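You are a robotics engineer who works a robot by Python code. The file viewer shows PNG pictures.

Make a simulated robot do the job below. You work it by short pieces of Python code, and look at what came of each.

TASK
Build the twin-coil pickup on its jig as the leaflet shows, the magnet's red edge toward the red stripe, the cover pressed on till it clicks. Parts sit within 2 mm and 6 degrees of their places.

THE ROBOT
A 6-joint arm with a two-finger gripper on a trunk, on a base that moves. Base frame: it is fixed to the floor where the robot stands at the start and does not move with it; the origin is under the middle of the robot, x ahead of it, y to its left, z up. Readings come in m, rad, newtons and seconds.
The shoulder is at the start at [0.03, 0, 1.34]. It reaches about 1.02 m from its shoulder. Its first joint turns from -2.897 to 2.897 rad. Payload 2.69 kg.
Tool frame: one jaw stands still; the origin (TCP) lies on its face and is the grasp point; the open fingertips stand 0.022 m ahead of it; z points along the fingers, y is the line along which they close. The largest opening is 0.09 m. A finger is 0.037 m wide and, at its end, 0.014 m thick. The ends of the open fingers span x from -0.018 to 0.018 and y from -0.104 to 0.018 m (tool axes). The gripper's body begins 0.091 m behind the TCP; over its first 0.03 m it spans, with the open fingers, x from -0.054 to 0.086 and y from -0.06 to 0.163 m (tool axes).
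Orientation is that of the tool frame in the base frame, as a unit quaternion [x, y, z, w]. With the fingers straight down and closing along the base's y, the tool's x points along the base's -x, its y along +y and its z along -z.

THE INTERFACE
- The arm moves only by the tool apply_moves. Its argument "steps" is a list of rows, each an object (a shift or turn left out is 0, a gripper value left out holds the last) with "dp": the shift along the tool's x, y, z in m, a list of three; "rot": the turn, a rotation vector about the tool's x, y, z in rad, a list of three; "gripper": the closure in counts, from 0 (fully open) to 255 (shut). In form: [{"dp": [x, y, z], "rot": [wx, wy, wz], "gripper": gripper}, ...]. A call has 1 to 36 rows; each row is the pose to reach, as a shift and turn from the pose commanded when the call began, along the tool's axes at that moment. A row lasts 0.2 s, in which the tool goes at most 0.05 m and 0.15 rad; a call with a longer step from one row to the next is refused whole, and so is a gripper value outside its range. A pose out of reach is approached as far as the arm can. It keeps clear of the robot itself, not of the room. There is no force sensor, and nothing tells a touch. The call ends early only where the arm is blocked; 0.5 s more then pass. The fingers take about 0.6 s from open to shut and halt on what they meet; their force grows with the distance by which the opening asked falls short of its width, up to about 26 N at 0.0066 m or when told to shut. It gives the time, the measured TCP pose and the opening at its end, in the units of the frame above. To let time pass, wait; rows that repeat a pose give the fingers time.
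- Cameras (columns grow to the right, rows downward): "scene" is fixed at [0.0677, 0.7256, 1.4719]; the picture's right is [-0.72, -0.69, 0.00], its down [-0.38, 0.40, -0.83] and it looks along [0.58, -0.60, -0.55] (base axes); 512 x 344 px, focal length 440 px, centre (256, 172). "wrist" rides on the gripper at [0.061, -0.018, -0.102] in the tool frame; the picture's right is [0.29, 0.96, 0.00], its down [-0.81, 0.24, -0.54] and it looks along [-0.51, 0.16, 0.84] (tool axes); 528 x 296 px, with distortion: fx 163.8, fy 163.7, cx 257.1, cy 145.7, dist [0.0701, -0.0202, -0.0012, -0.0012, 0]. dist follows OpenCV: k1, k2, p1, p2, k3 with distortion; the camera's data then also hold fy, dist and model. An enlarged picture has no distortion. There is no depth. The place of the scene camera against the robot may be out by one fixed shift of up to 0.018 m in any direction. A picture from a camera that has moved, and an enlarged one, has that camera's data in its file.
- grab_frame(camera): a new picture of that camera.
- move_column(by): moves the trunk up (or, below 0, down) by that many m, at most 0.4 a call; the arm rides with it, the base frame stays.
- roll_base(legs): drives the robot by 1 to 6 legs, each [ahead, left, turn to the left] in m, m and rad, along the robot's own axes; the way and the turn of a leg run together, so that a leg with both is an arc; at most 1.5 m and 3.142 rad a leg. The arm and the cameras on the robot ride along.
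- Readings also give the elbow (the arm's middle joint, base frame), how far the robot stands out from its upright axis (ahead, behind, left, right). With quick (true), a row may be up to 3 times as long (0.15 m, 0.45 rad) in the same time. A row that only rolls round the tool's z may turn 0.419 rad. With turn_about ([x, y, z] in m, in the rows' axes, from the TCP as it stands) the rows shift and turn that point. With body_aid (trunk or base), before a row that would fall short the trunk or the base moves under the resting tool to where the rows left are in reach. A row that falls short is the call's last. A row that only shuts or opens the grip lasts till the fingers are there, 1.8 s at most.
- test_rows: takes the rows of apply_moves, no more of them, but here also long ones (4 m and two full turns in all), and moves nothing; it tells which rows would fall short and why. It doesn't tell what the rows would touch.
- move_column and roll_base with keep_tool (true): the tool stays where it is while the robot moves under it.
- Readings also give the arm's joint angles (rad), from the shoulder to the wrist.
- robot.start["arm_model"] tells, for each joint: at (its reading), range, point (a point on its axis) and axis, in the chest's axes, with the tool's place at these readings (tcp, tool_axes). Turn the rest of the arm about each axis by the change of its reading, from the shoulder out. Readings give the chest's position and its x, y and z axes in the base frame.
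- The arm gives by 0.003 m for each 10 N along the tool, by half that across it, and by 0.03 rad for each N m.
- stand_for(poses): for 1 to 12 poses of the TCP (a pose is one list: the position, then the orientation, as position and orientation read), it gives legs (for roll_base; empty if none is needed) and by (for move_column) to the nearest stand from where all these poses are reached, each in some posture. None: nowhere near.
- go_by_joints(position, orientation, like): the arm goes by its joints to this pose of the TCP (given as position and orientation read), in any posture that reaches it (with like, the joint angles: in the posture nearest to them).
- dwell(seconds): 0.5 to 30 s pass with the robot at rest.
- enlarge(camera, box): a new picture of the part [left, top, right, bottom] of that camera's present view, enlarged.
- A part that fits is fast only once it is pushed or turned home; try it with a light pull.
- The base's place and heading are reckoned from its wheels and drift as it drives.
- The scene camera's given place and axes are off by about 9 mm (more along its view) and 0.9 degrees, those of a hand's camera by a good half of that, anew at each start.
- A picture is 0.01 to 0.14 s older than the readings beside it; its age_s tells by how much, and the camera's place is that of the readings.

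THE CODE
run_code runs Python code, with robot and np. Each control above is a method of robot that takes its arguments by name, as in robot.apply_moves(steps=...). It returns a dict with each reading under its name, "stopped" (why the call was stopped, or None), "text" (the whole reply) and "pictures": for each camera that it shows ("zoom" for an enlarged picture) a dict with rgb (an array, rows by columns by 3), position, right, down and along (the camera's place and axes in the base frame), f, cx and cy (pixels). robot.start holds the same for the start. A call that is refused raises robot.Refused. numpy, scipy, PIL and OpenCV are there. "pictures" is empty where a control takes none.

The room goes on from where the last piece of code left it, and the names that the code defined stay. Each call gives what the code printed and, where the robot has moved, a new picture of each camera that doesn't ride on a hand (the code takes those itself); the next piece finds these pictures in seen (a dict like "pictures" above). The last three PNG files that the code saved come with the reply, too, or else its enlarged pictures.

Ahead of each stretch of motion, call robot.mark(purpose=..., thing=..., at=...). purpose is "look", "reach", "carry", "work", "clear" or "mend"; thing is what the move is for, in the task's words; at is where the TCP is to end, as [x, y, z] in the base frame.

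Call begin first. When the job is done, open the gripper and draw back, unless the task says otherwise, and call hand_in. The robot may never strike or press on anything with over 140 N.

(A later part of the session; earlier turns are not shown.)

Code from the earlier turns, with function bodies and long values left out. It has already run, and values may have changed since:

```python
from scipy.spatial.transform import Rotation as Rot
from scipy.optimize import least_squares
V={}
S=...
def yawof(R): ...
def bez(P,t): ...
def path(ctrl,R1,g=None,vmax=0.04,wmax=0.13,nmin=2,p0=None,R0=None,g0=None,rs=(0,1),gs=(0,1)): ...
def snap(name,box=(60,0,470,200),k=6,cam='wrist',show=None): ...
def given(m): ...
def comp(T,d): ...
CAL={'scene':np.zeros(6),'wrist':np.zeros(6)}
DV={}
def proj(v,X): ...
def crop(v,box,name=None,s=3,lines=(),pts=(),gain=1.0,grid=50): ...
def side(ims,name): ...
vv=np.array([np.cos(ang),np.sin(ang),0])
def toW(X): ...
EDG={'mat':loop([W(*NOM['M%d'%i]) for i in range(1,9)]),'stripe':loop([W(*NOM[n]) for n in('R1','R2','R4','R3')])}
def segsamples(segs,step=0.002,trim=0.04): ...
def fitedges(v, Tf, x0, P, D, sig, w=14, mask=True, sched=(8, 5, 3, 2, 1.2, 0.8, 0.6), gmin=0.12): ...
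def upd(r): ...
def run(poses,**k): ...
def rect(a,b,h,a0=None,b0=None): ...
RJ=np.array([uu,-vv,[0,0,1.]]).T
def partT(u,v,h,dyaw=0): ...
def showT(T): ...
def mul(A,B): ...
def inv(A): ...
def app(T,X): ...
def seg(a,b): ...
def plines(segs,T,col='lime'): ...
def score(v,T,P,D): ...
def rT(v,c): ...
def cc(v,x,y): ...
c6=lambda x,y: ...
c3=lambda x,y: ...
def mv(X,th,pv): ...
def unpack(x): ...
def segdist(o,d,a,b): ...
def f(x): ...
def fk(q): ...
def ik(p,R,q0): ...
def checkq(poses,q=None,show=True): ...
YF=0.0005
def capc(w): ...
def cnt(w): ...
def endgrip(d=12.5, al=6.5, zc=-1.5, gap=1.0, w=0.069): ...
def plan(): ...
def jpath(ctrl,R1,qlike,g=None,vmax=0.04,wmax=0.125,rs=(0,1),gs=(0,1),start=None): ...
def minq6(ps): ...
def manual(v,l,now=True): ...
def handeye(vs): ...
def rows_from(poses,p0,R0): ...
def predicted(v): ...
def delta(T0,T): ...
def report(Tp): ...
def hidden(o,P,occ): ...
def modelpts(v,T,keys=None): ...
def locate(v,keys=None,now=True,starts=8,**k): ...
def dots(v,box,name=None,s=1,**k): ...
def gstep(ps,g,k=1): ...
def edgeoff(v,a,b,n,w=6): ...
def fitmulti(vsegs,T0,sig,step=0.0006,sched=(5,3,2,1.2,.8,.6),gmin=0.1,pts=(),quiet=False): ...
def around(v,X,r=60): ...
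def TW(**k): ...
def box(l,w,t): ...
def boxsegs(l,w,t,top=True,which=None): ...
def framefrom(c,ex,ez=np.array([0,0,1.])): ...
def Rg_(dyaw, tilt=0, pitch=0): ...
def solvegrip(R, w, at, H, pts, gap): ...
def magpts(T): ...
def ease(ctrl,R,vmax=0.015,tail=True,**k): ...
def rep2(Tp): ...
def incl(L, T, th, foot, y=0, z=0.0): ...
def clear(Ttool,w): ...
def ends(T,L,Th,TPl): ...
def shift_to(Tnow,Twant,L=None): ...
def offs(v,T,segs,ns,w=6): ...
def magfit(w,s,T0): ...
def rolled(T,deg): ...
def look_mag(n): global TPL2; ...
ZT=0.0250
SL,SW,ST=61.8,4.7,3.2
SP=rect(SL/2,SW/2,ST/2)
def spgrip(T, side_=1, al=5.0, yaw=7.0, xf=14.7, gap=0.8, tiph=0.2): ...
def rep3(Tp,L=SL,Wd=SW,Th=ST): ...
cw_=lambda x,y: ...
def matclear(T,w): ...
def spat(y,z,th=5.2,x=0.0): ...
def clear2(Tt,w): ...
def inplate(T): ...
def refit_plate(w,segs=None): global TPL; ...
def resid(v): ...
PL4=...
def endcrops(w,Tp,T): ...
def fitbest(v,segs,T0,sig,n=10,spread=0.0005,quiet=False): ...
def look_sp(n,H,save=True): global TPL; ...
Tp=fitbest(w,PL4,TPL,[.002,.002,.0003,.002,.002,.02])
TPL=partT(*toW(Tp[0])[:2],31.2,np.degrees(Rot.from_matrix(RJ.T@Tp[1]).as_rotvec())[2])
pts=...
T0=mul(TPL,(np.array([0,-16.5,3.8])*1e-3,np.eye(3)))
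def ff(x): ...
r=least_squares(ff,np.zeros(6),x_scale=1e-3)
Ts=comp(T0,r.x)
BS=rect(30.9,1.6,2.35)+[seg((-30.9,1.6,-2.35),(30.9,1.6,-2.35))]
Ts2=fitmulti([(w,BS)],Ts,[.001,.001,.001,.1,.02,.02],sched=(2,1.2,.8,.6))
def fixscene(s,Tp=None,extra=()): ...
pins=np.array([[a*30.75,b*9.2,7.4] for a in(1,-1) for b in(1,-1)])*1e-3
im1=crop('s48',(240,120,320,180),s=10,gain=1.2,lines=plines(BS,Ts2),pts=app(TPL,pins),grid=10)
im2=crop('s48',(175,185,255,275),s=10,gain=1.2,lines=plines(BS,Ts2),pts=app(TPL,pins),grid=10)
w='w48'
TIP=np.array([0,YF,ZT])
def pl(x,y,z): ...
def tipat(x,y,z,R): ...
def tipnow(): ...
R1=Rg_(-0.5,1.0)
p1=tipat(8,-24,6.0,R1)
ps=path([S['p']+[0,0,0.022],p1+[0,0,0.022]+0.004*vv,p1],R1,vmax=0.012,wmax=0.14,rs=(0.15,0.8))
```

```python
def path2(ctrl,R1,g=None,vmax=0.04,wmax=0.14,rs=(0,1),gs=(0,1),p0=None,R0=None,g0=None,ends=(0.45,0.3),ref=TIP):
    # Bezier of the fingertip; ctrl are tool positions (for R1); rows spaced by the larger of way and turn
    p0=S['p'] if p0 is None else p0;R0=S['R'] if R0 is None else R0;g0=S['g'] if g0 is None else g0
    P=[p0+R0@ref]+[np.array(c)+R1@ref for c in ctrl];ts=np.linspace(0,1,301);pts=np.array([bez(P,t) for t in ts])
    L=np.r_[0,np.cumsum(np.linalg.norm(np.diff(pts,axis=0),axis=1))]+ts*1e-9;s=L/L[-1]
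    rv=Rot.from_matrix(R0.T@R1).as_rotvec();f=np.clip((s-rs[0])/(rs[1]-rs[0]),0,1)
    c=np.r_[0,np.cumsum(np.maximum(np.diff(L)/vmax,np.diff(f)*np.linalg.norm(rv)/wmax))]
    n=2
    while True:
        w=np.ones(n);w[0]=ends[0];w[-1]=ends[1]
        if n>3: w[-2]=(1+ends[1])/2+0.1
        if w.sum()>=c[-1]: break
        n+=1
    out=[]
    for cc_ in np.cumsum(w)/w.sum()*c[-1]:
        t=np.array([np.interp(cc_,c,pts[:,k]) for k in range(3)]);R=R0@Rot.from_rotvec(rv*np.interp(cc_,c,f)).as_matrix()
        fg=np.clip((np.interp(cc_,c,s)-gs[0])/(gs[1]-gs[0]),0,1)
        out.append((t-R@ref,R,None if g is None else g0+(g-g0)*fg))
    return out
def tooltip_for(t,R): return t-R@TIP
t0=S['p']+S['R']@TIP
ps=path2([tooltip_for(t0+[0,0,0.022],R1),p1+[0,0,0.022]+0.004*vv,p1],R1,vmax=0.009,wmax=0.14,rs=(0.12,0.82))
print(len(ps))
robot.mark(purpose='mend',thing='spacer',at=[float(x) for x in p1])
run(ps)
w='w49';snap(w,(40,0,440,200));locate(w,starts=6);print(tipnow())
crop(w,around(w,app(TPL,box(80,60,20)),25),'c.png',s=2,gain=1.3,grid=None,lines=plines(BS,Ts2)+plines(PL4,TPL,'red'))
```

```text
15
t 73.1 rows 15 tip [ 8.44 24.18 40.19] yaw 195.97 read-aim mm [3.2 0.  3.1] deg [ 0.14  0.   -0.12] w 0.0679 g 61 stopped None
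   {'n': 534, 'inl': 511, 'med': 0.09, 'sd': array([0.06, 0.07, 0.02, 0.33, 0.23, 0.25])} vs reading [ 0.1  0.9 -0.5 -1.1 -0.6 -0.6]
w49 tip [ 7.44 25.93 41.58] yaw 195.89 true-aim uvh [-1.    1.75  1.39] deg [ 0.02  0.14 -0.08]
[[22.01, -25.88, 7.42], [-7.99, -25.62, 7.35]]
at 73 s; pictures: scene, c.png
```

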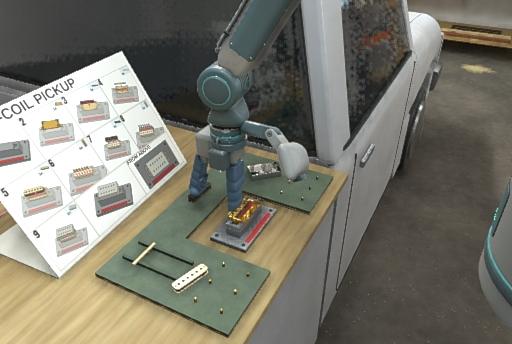

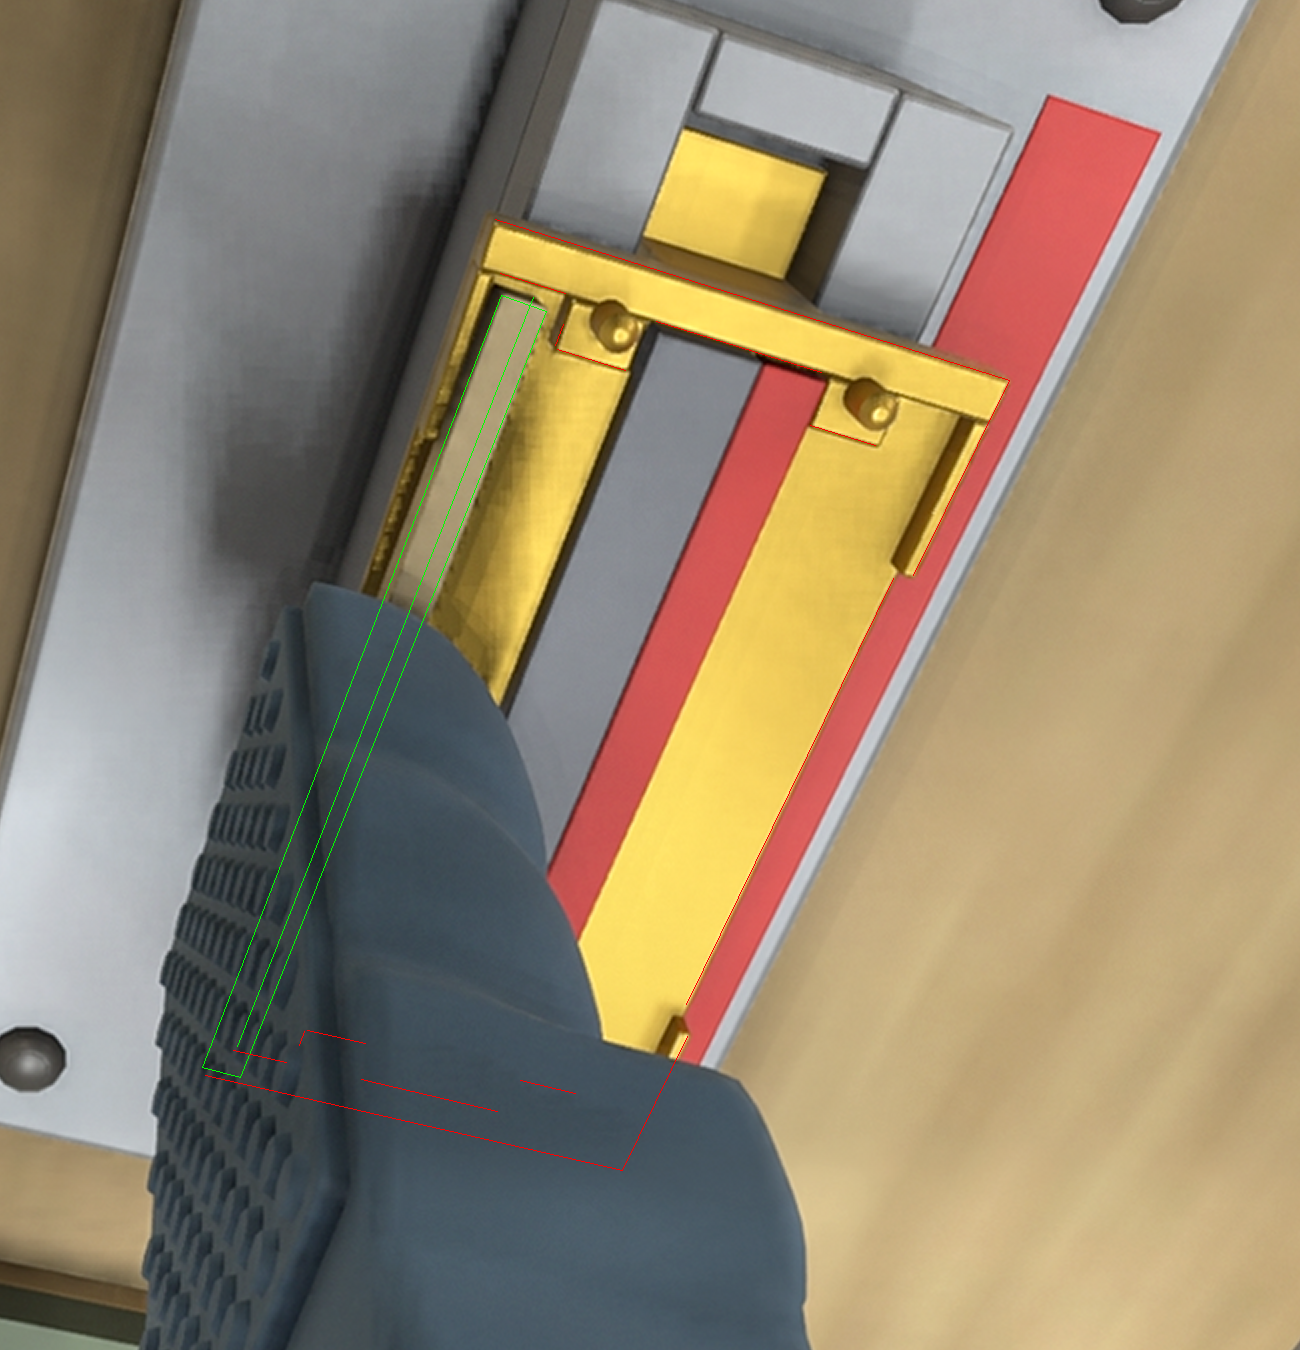

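```python
R1=Rg_(-2.0,3.0)
p1=tipat(5.5,-17.3,7.8,R1)
robot.mark(purpose='mend',thing='spacer',at=[float(x) for x in p1])
run(path2([p1+[0,0,0.001],p1],R1,vmax=0.006))
def look_roll(n,T,scene=True):
    global TPL
    w='w%d'%n;snap(w,(40,0,440,200));locate(w,starts=6);print('tip',tipnow())
    s='s%d'%n;snap(s,(200,175,285,232),cam='scene')
    a=crop(w,around(w,app(TPL,np.array([[-36,-22,0],[-36,-5,0],[-5,-22,8],[-5,-5,8]])*1e-3),15),s=4,gain=1.5,grid=20,lines=plines(BS,T) if T is not None else ())
    b=crop(s,around(s,app(TPL,box(80,44,14)),10),s=3.5,gain=1.3)
    side([a,b],'a.png')
look_roll(50,Ts2)
```

```text
t 74.1 rows 3 tip [ 5.93 17.58 41.97] yaw 194.47 read-aim mm [-0.1 -1.7  1.5] deg [ 0.19 -0.44 -0.09] w 0.0679 g 61 stopped None
   {'n': 675, 'inl': 642, 'med': 0.16, 'sd': array([0.05, 0.07, 0.03, 0.3 , 0.21, 0.18])} vs reading [-1.1 -0.5  0.9 -1.3  3.5 -6.1]
w50 tip [ 5.74 17.04 40.81] yaw 194.74 true-aim uvh [-0.18 -0.54 -1.16] deg [-0.32  0.07  0.26]
tip [[20.31, -17.21, 6.66], [-9.68, -16.34, 6.62]]
at 74 s; pictures: scene, a.png
```

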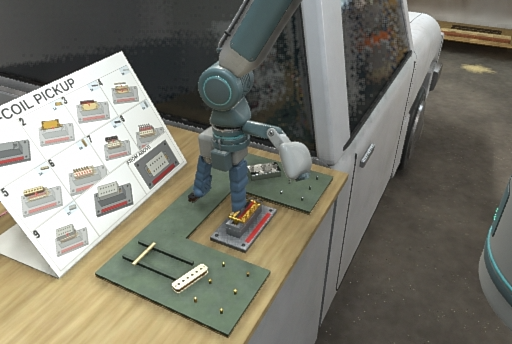

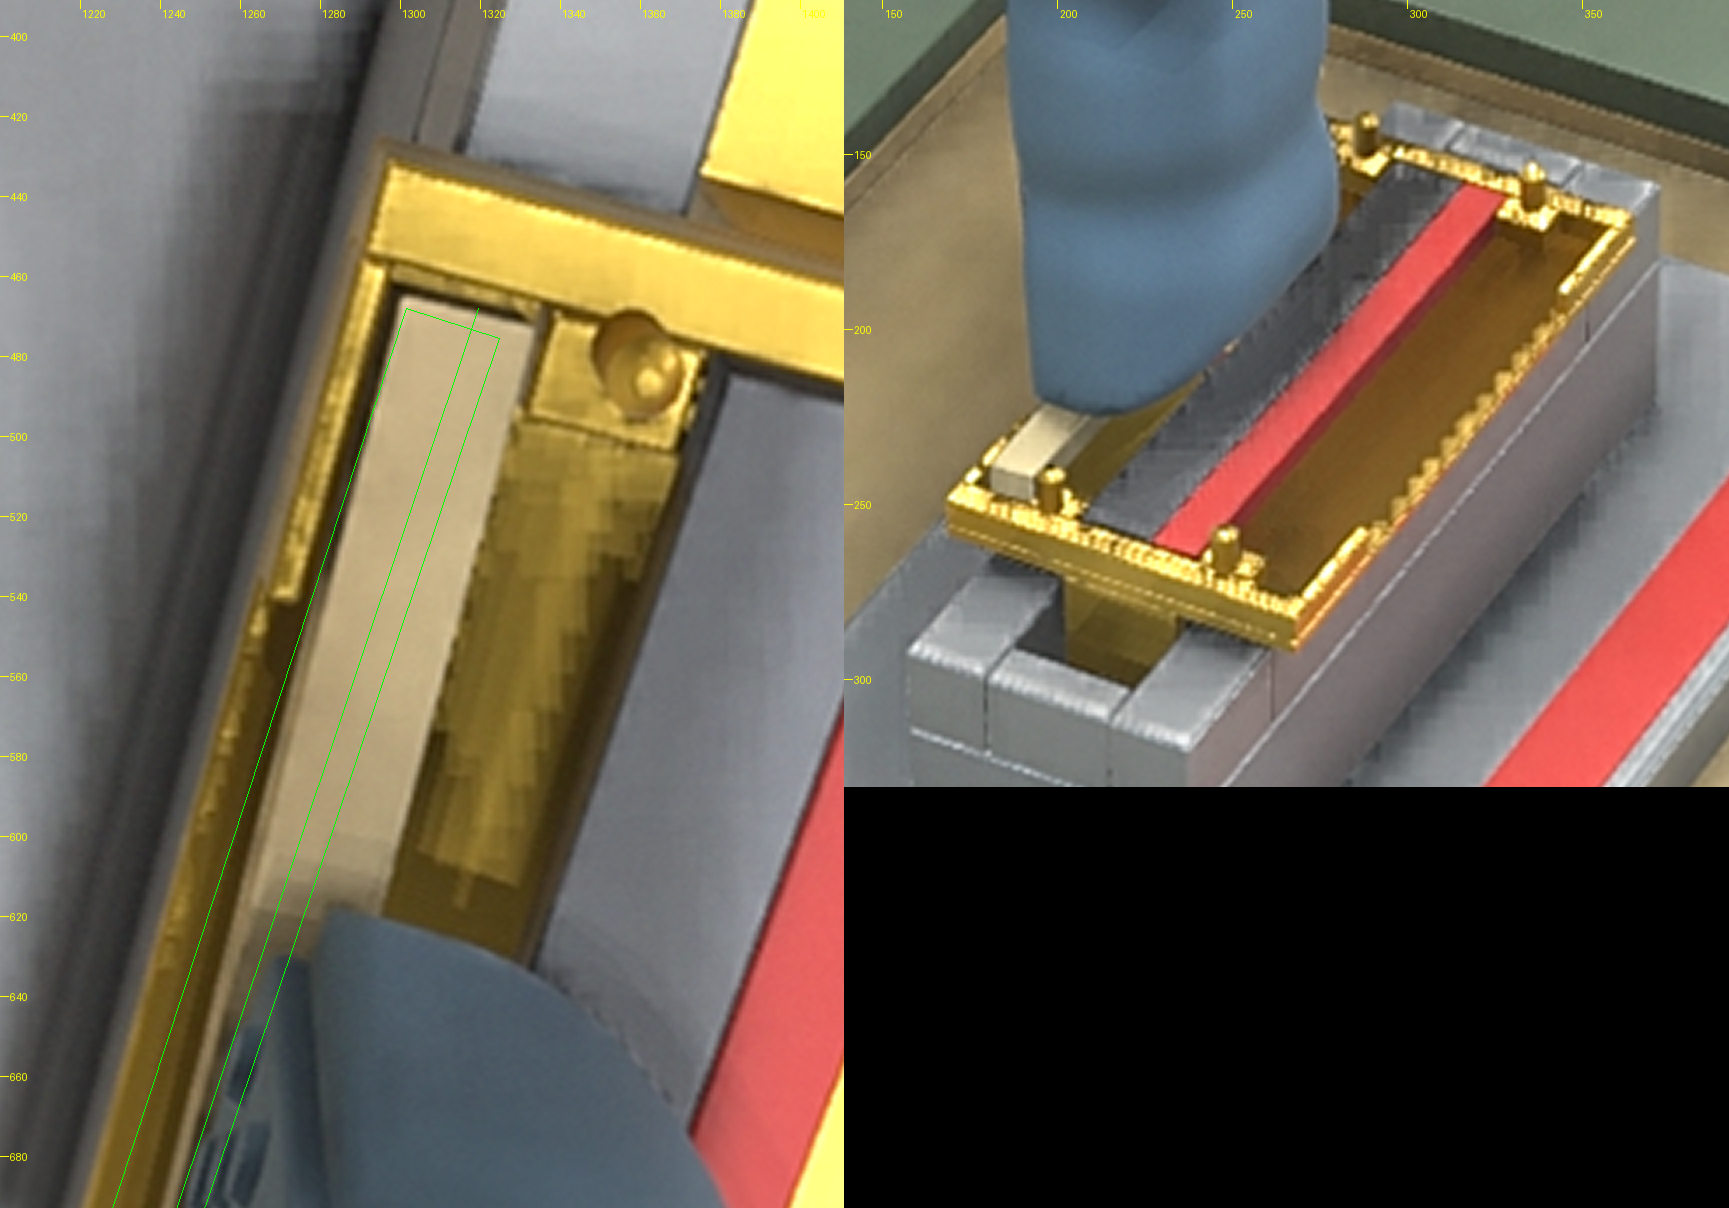

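```python
w='w50';s='s50'
Tp=fitbest(w,PL4,TPL,[.002,.002,.0003,.002,.002,.02])
T0=mul(TPL,(np.array([0,-14.5,3.0])*1e-3,Rot.from_rotvec([0,-0.045,0]).as_matrix()))
SPw=[seg((-30.9,2.35,1.6),(-10,2.35,1.6)),seg((-30.9,-2.35,1.6),(-10,-2.35,1.6)),seg((-30.9,-2.35,1.6),(-30.9,2.35,1.6))]
SPs=[seg((30.9,2.35,1.6),(20,2.35,1.6)),seg((30.9,-2.35,1.6),(20,-2.35,1.6)),seg((30.9,-2.35,1.6),(30.9,2.35,1.6)),seg((30.9,2.35,-1.6),(20,2.35,-1.6))]
Tf=fitmulti([(w,SPw),(s,SPs)],T0,[.001,.001,.002,.1,.04,.02])
print(np.round(app(mul(inv(TPL),Tf),box(61.8,4.7,3.2))*1e3,2))
pins=np.array([[a*30.75,b*9.2,7.4] for a in(1,-1) for b in(1,-1)])*1e-3
side([crop(s,(165,205,235,275),s=12,gain=1.1,grid=10),crop(s,(165,205,235,275),s=12,gain=1.1,grid=10,lines=plines(SP,Tf)+plines(PL4,TPL,'red'),pts=app(TPL,pins))],'b.png')
```

```text
part uvh [ 0.76 -0.64 30.7 ] roll(+v side down) 0.04 pitch(+u end down) 0.01 yaw 0.11 103.3 212 178 0.13
  part uvh [ 0.66 13.38 33.63] roll(+v side down) -3.13 pitch(+u end down) -4.33 yaw 1.00 [('w50', 75, 74, 0.13), ('s50', 51, 43, 0.42)]
[[ 30.85 -10.7    6.21]
 [ 31.09 -10.87   3.02]
 [ 30.92 -15.39   6.47]
 [ 31.17 -15.56   3.28]
 [-30.77 -11.98   1.57]
 [-30.52 -12.15  -1.62]
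 [-30.69 -16.67   1.83]
 [-30.45 -16.84  -1.36]]
at 74 s; pictures: b.png
```

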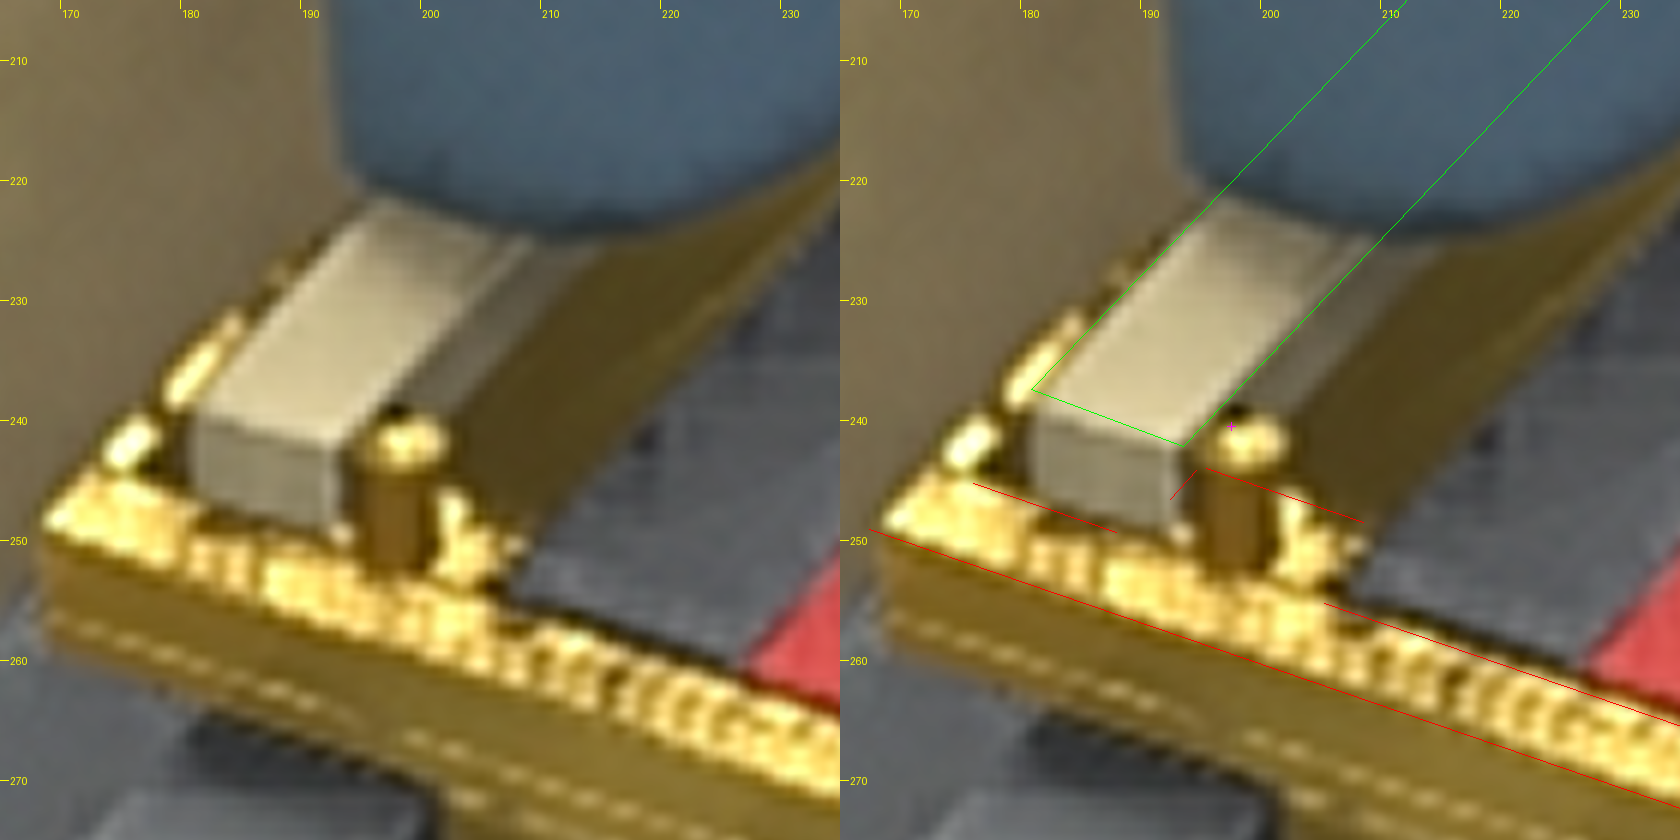

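```python
R1=Rg_(1.0,3.0)
p1=tipat(5.5,-8.6,4.6,R1)
robot.mark(purpose='mend',thing='spacer',at=[float(x) for x in p1])
run([(tipat(5.4,-14.5,7.6,S['R']),S['R'],None),(tipat(5.5,-9.5,7.6,R1),R1,None),(tipat(5.5,-8.4,5.8,R1),R1,None),(p1,R1,None)])
look_roll(51,None)
```

```text
t 75.0 rows 4 tip [ 5.97  8.88 38.77] yaw 197.47 read-aim mm [1.2 1.  3.1] deg [-0.06  0.11 -0.38] w 0.0679 g 61 stopped None
   {'n': 692, 'inl': 653, 'med': 0.14, 'sd': array([0.04, 0.06, 0.02, 0.29, 0.18, 0.16])} vs reading [-0.4 -0.2  0.  -1.9 -1.2 -1.6]
w51 tip [ 6.25  8.9  40.13] yaw 197.11 true-aim uvh [0.27 0.02 1.36] deg [ 0.17 -0.01 -0.36]
tip [[20.78, -8.43, 5.96], [-9.22, -8.8, 5.96]]
at 75 s; pictures: scene, a.png
```

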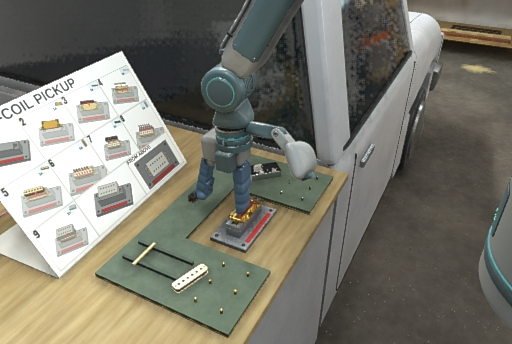

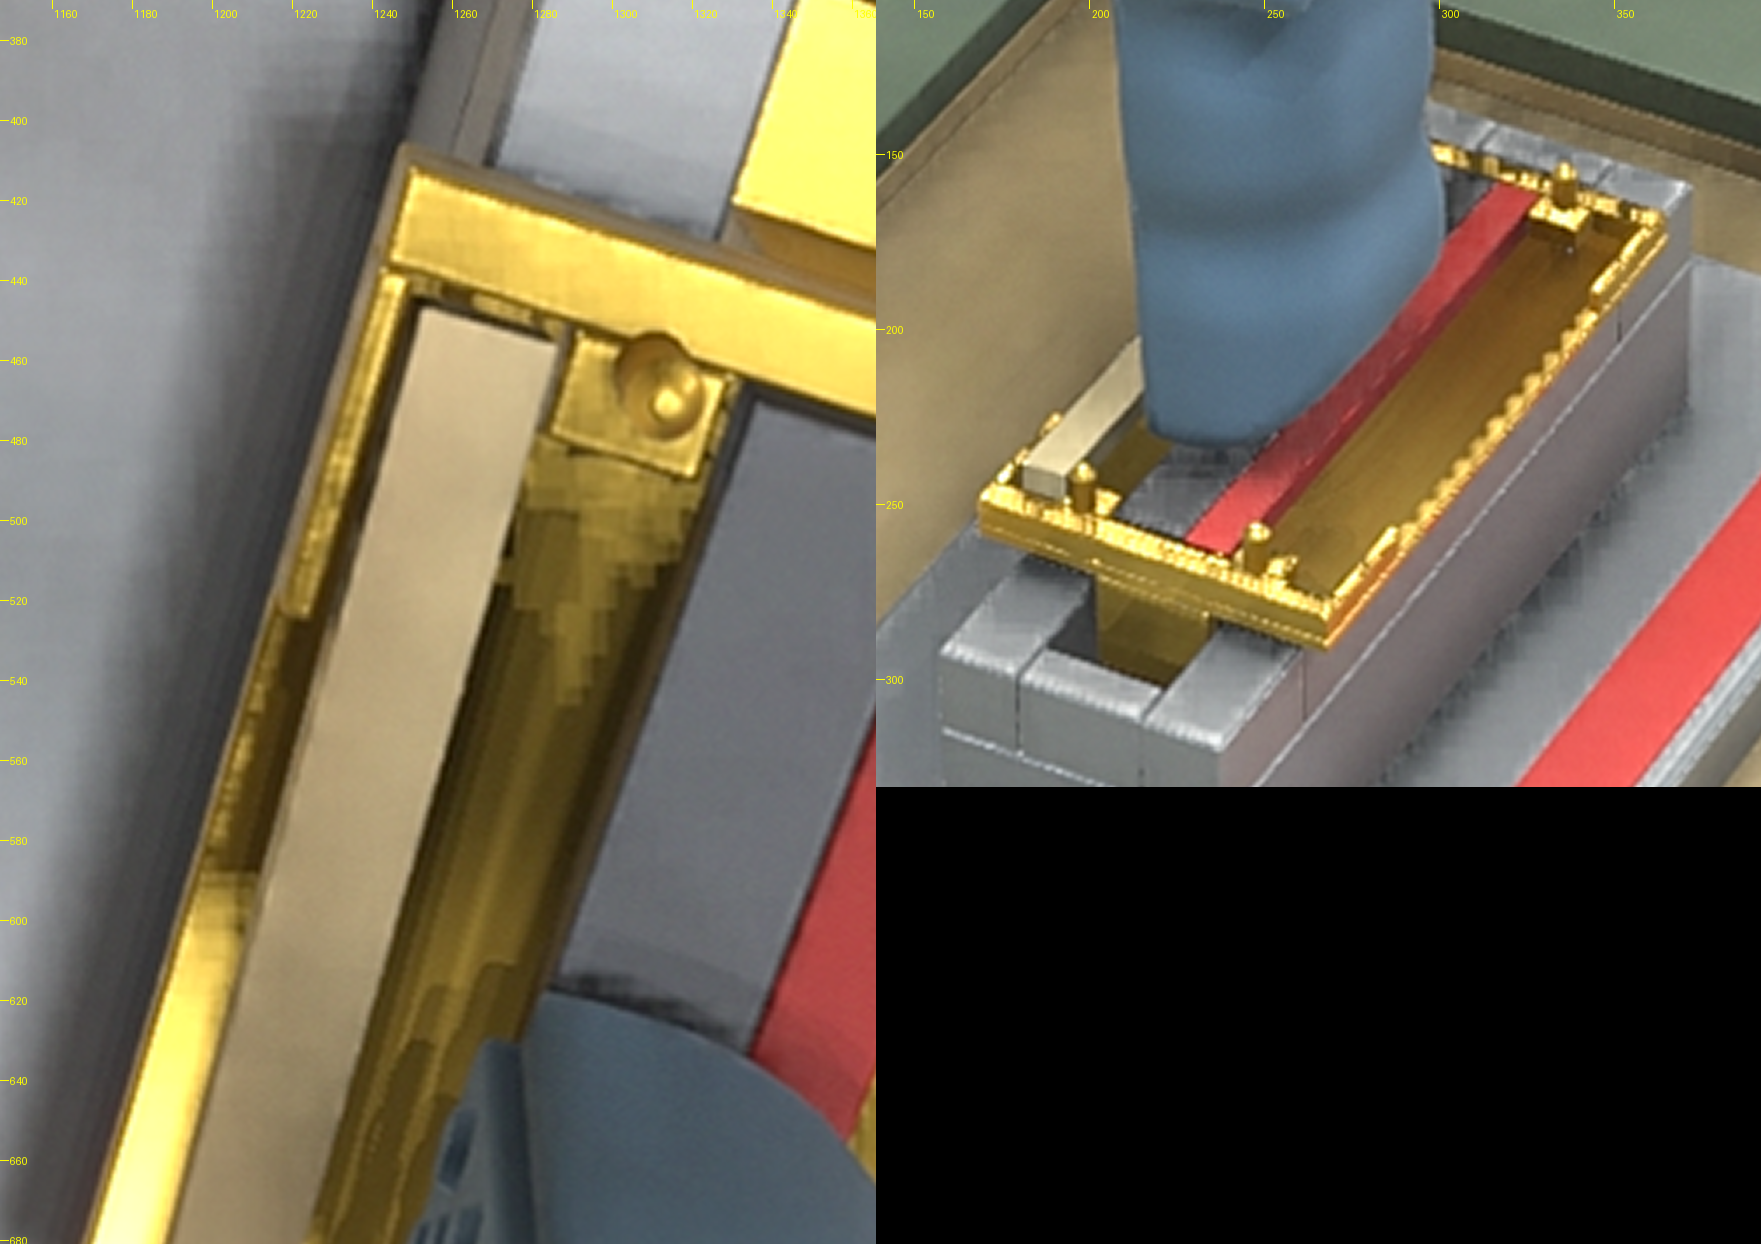

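```python
R1=S['R']
robot.mark(purpose='mend',thing='spacer',at=[float(x) for x in tipat(5.8,-12.7,4.0,R1)])
run([(tipat(5.8,y,z,R1),R1,None) for y,z in[(-9.2,4.2),(-10.8,4.0),(-11.9,4.0),(-12.7,4.0)]])
look_roll(52,None)
```

```text
t 76.4 rows 4 tip [ 6.26 12.99 38.17] yaw 197.11 read-aim mm [ 0.7 -0.9  1.4] deg [-0.   -0.05 -0.03] w 0.0679 g 61 stopped None
   {'n': 686, 'inl': 644, 'med': 0.14, 'sd': array([0.05, 0.07, 0.02, 0.31, 0.19, 0.19])} vs reading [-0.5  0.  -0.   0.7 -1.4  2.4]
w52 tip [ 6.23 12.94 37.37] yaw 197.08 true-aim uvh [-0.04 -0.05 -0.8 ] deg [-0.03  0.   -0.03]
tip [[20.76, -12.48, 3.2], [-9.24, -12.83, 3.2]]
at 76 s; pictures: scene, a.png
```

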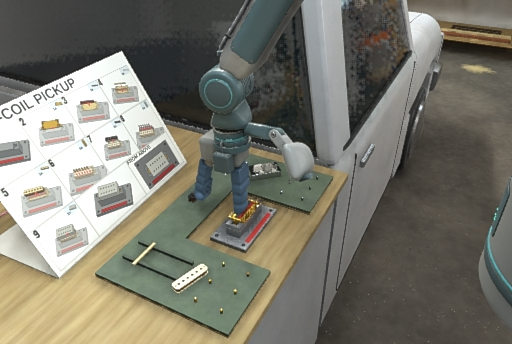

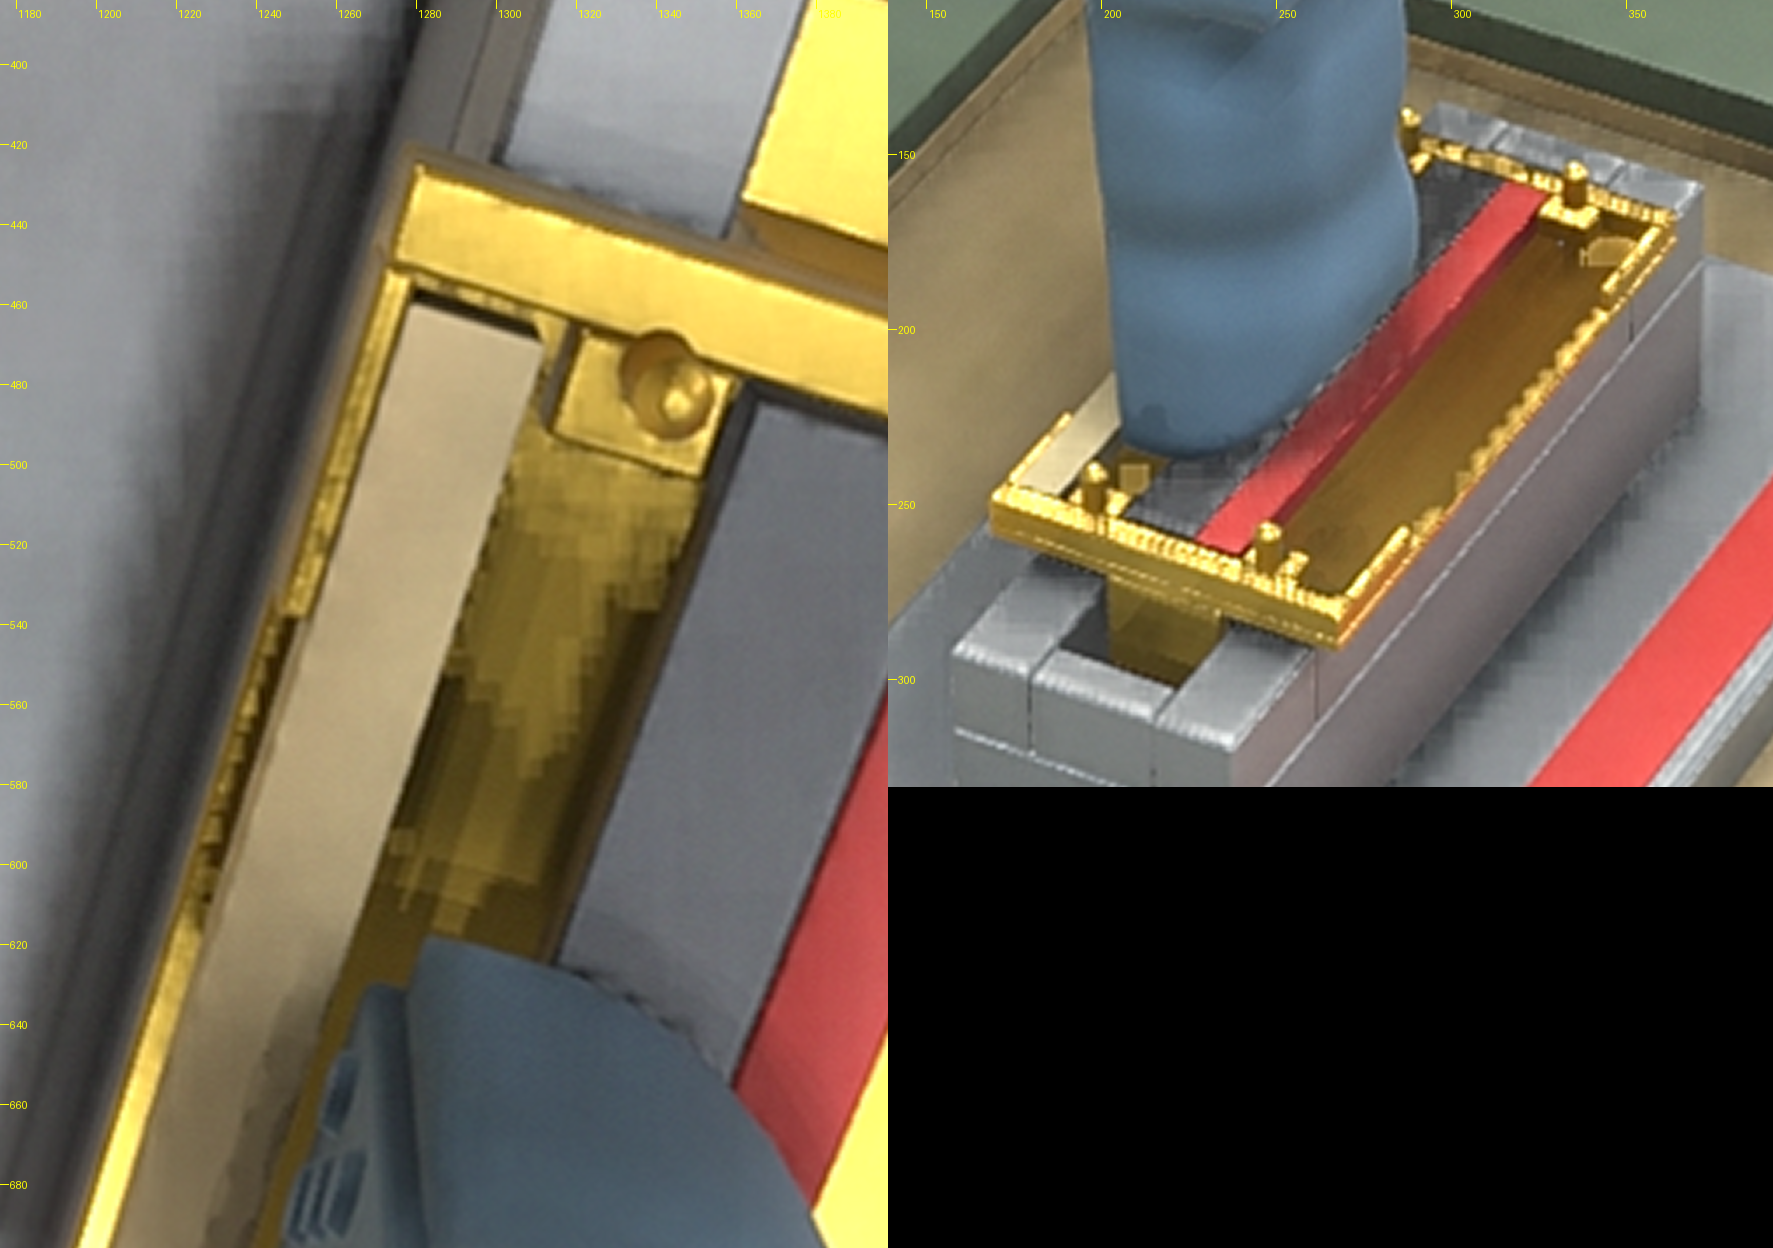

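```python
TB=partT(173,115.2,9.6,0.7)
for al in(9,9.5,10,10.5):
    Tg,Gg=spgrip(TB,side_=-1,al=al,yaw=-5,xf=14.7,gap=1.5,tiph=0.6)
    print(al,np.round(toW(app(Tg,capc(0.0615))),2),np.round(toW(app(Tg,capc(0.068))),2),yawof(Tg[1]))
Tg,Gg=spgrip(TB,side_=-1,al=10,yaw=-5,xf=14.7,gap=1.5,tiph=0.6)
print(np.round(app(inv(Gg),box(SL,SW,ST))*1e3,1))
ph=Tg[0]+[0,0,0.012]
t0=S['p']+S['R']@TIP
ps=path2([tooltip_for(t0+[0,0,0.05],Tg[1]),ph+[0,0,0.06],ph],Tg[1],vmax=0.03,wmax=0.14,rs=(0.06,0.8))
print(len(ps),minq6(ps))
for p,R,g in ps: print(np.round(toW(p+R@TIP)),np.round(toW(p+R@capc(0.068))),round(yawof(R)))
```

```text
9 [132.83 107.14  13.07] [126.12 107.81  14.09] 112.17062175137163
9.5 [132.82 107.14  12.45] [126.1  107.81  13.4 ] 112.17062175137163
10 [132.82 107.14  11.82] [126.09 107.82  12.71] 112.17062175137163
10.5 [132.82 107.14  11.19] [126.08 107.82  12.02] 112.17062175137163
[[-12.4  -1.   22.1]
 [-12.4  -1.6  25.2]
 [-17.   -1.4  22. ]
 [-17.   -2.   25.2]
 [ -7.  -61.6  11.4]
 [ -7.  -62.2  14.6]
 [-11.7 -62.   11.3]
 [-11.7 -62.6  14.5]]
15 0.6024046869433882
[10. 14. 46.] [11. 92. 60.] 197
[23. 20. 56.] [14. 97. 69.] 190
[37. 26. 62.] [ 18. 102.  74.] 183
[52. 32. 65.] [ 23. 105.  77.] 175
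[67. 39. 68.] [ 29. 107.  78.] 168
[82. 46. 69.] [ 35. 108.  78.] 160
[97. 52. 69.] [ 42. 108.  78.] 152
[112.  59.  68.] [ 50. 107.  76.] 145
[127.  66.  67.] [ 59. 106.  74.] 137
[142.  72.  65.] [ 69. 103.  70.] 130
[156.  79.  61.] [ 80. 100.  66.] 122
[171.  85.  56.] [93. 96. 61.] 114
[191.  94.  45.] [113. 102.  49.] 112
[203.  99.  29.] [125. 107.  33.] 112
[205. 100.  21.] [126. 108.  25.] 112
at 76 s; pictures: none, as the robot has not moved
```

```python
robot.mark(purpose='reach',thing='spacer',at=[float(x) for x in Tg[0]])
run(ps)
w='w53';snap(w,(40,0,440,200));locate(w,starts=6)
TB=fitbest(w,SP,TB,[.002,.002,.0003,.01,.005,.03],spread=0.001)
crop(w,around(w,app(TB,box(90,40,10)),25),'c.png',s=2,gain=1.2,grid=None,lines=plines(SP,TB))
dots(w,(0,0,V[w]['rgb'].shape[1],V[w]['rgb'].shape[0]),'a.png',s=0.6)
```

```text
t 79.8 rows 15 tip [203.6  100.08  23.47] yaw 112.17 read-aim mm [-0.1  1.4  2.1] deg [-0.1   0.23  0.2 ] w 0.0679 g 61 stopped None
   {'n': 231, 'inl': 226, 'med': 0.08, 'sd': array([0.14, 0.07, 0.06, 0.39, 0.73, 0.44])} vs reading [ 1.3 -0.5 -1.1  1.1  0.2 -0.6]
w53 tip [204.23  99.06  23.46] yaw 112.28 true-aim uvh [ 0.62 -1.02 -0.  ] deg [ 0.25 -0.07  0.15]
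  part uvh [173.05 115.08   9.76] roll(+v side down) 0.91 pitch(+u end down) -0.07 yaw 0.81 110.0 220 220 0.13
at 80 s; pictures: scene, c.png, a.png
```

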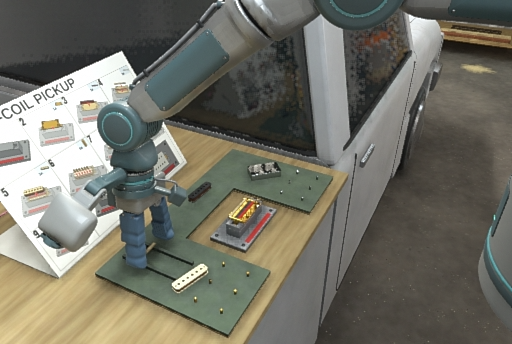

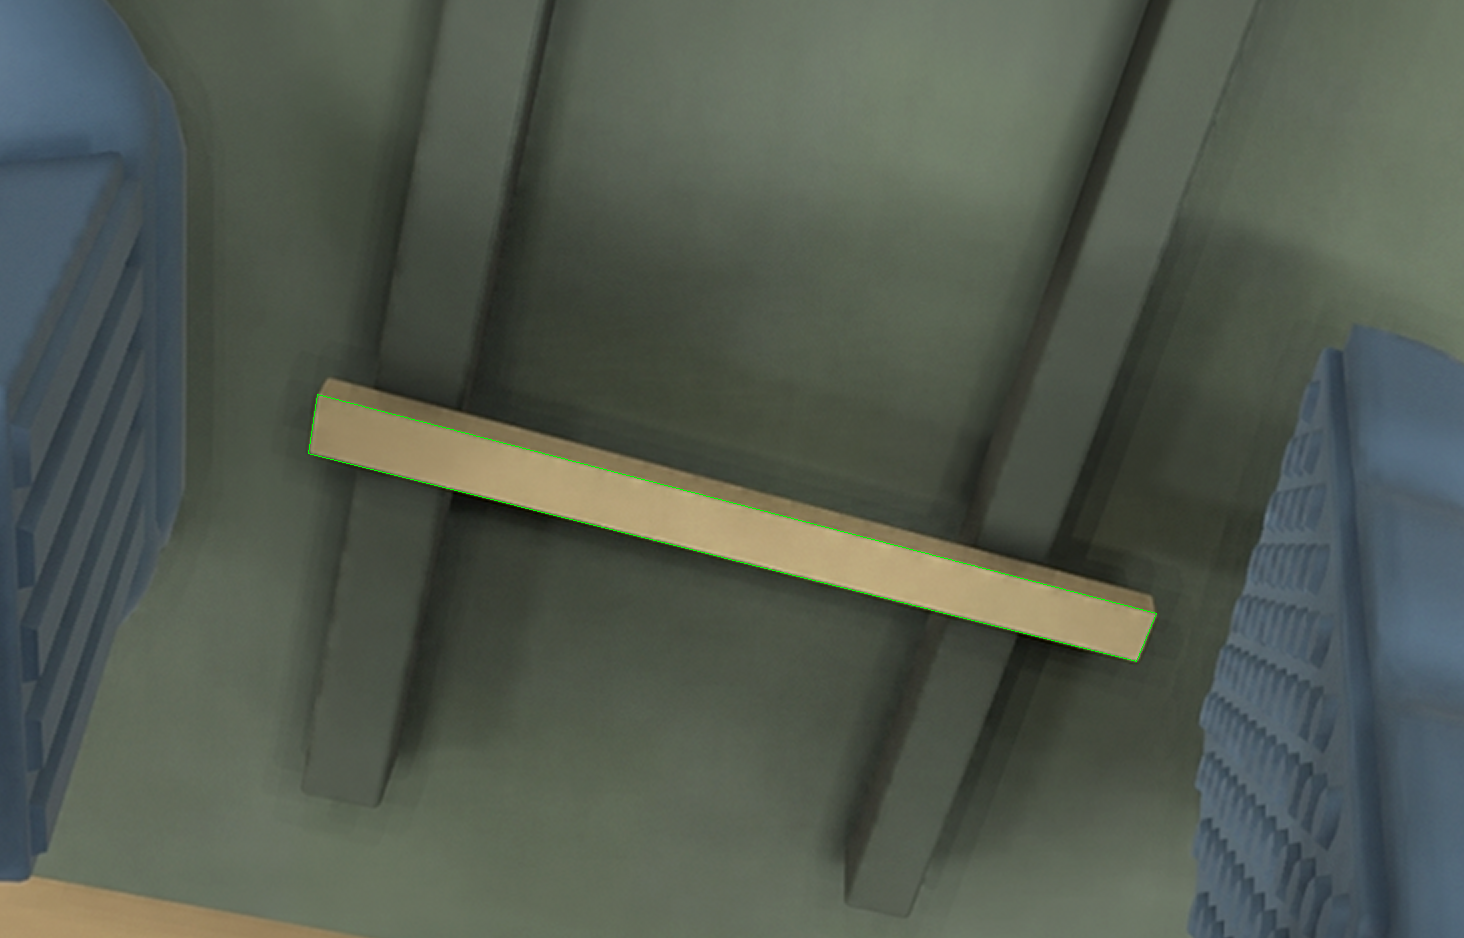

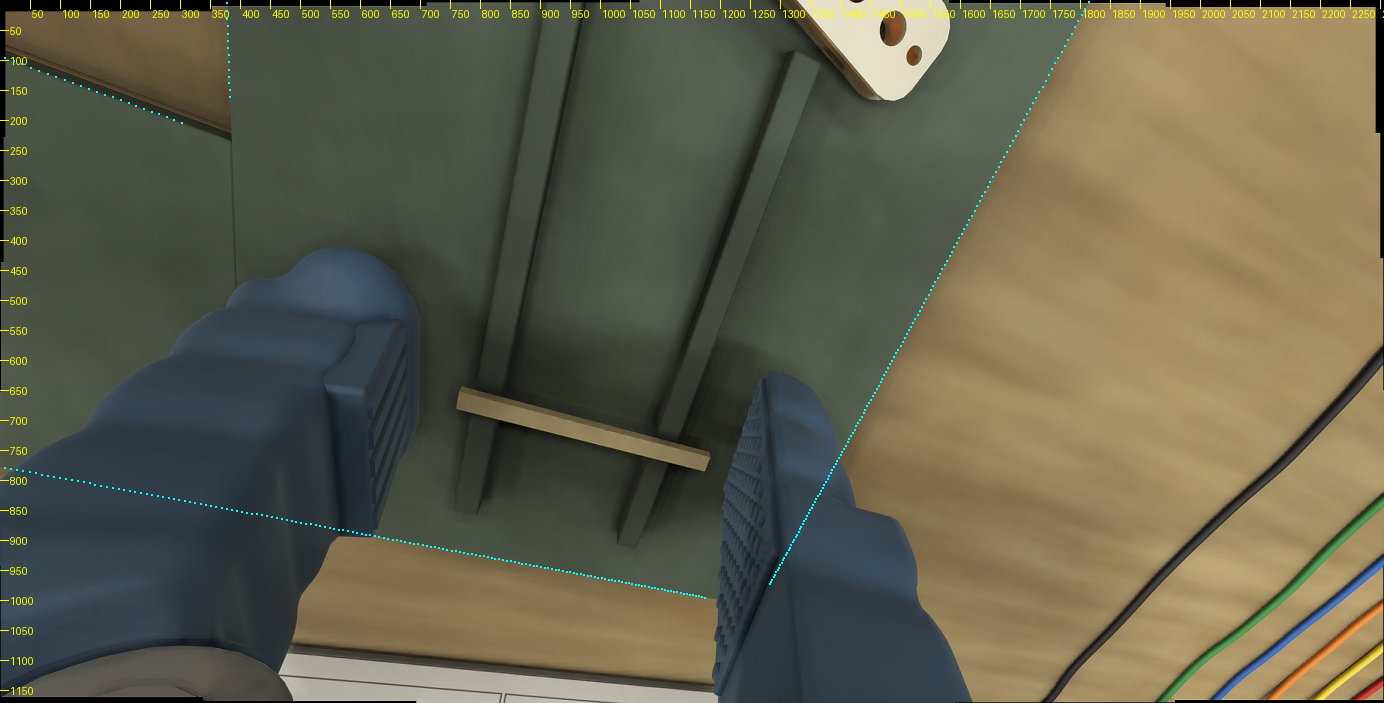

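```python
TB=partT(173.05,115.08,9.65,0.8)
Tg,Gg=spgrip(TB,side_=-1,al=10,yaw=-5,xf=14.7,gap=1.3,tiph=0.6)
run(ease([Tg[0]+[0,0,0.005],Tg[0]],Tg[1],vmax=0.008))
w='w54';snap(w,(40,0,440,200));locate(w,starts=6)
TB=fitbest(w,SP,TB,[.002,.002,.0003,.01,.005,.03],spread=0.0007);rep3(TB)
crop(w,around(w,app(TB,box(90,40,10)),25),'c.png',s=1.5,gain=1.2,grid=None,lines=plines(SP,TB));None
```

```text
t 80.7 rows 3 tip [203.43  99.93  11.52] yaw 112.27 read-aim mm [1.2 0.9 1.5] deg [ 0.21 -0.19  0.17] w 0.0679 g 61 stopped None
   {'n': 233, 'inl': 226, 'med': 0.07, 'sd': array([0.12, 0.06, 0.05, 0.37, 0.67, 0.39])} vs reading [ 1.3 -0.9 -0.7  0.6 -0.5 -0.1]
w54 tip [203.65  99.72  11.43] yaw 112.38 true-aim uvh [ 0.22 -0.21 -0.09] deg [-0.2   0.17  0.07]
  part uvh [173.05 115.08   9.73] roll(+v side down) 1.13 pitch(+u end down) -0.07 yaw 0.83 110.0 220 220 0.16
corners in tool [[-12.6, -1.0, 21.9], [-17.2, -1.4, 21.9], [-7.1, -61.6, 11.1], [-11.8, -62.1, 11.1]] tip h 8.52 roll centre h 12.46 roll in tool [  0.  -76.4   7.3]
at 81 s; pictures: scene, c.png
```

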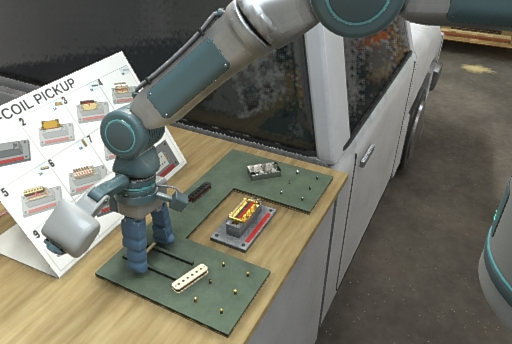

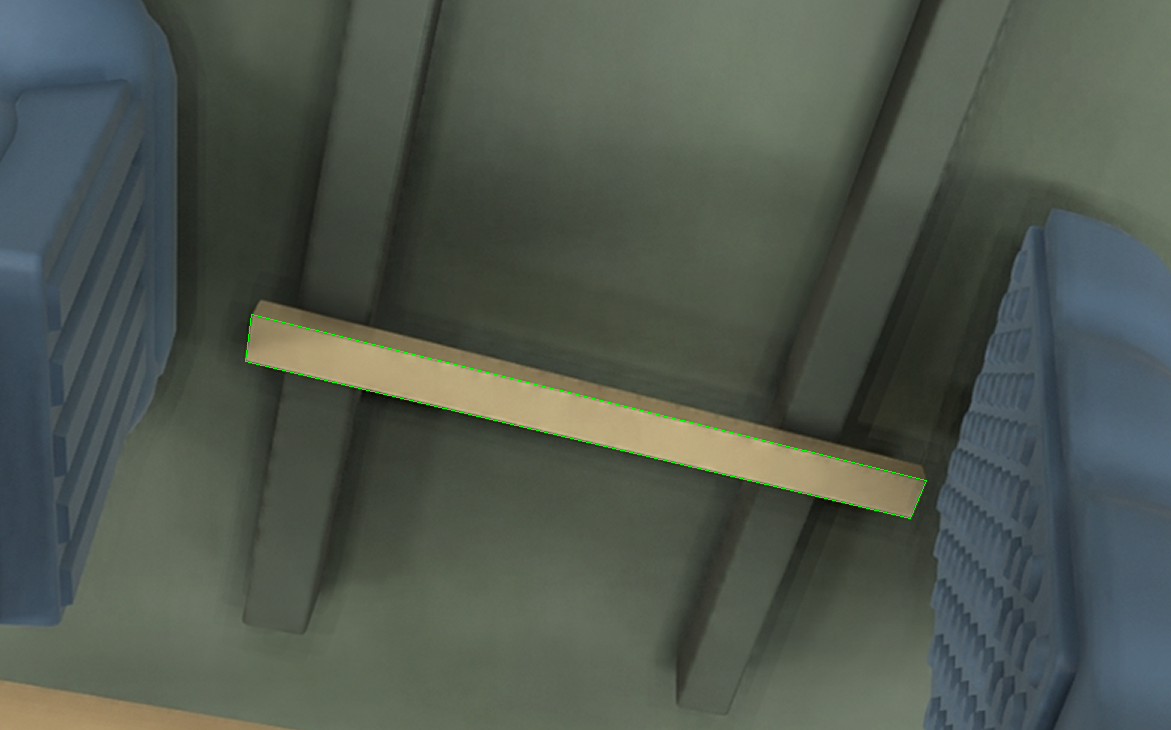

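```python
run([(S['p'],S['R'],84)])
w='w55';snap(w,(40,0,440,200));locate(w,starts=6)
TB2=fitbest(w,SP,comp(TB,np.array([0.0013,0,0,0,0,0])),[.002,.002,.0005,.02,.01,.03],spread=0.0007);rep3(TB2)
crop(w,around(w,app(TB,box(90,40,10)),25),'c.png',s=1.5,gain=1.2,grid=None,lines=plines(SP,TB2));None
```

```text
t 81.3 rows 1 tip [203.65  99.72  11.43] yaw 112.38 read-aim mm [1.5 0.8 1.8] deg [-0.11 -0.07  0.1 ] w 0.0609 g 84 stopped None
   {'n': 226, 'inl': 219, 'med': 0.07, 'sd': array([0.13, 0.06, 0.05, 0.37, 0.7 , 0.41])} vs reading [ 1.3 -1.4 -0.   0.7 -0.3 -0.1]
w55 tip [203.74  99.49  10.84] yaw 112.37 true-aim uvh [ 0.09 -0.22 -0.59] deg [ 0.08 -0.04  0.01]
  part uvh [174.86 115.31   9.68] roll(+v side down) 1.58 pitch(+u end down) -0.11 yaw 1.05 104.5 209 209 0.08
corners in tool [[-13.1, 0.7, 21.6], [-17.8, 0.3, 21.6], [-7.9, -59.9, 10.9], [-12.6, -60.3, 11.0]] tip h 7.95 roll centre h 11.00 roll in tool [  0.  -69.4   9.5]
at 81 s; pictures: scene, c.png
```

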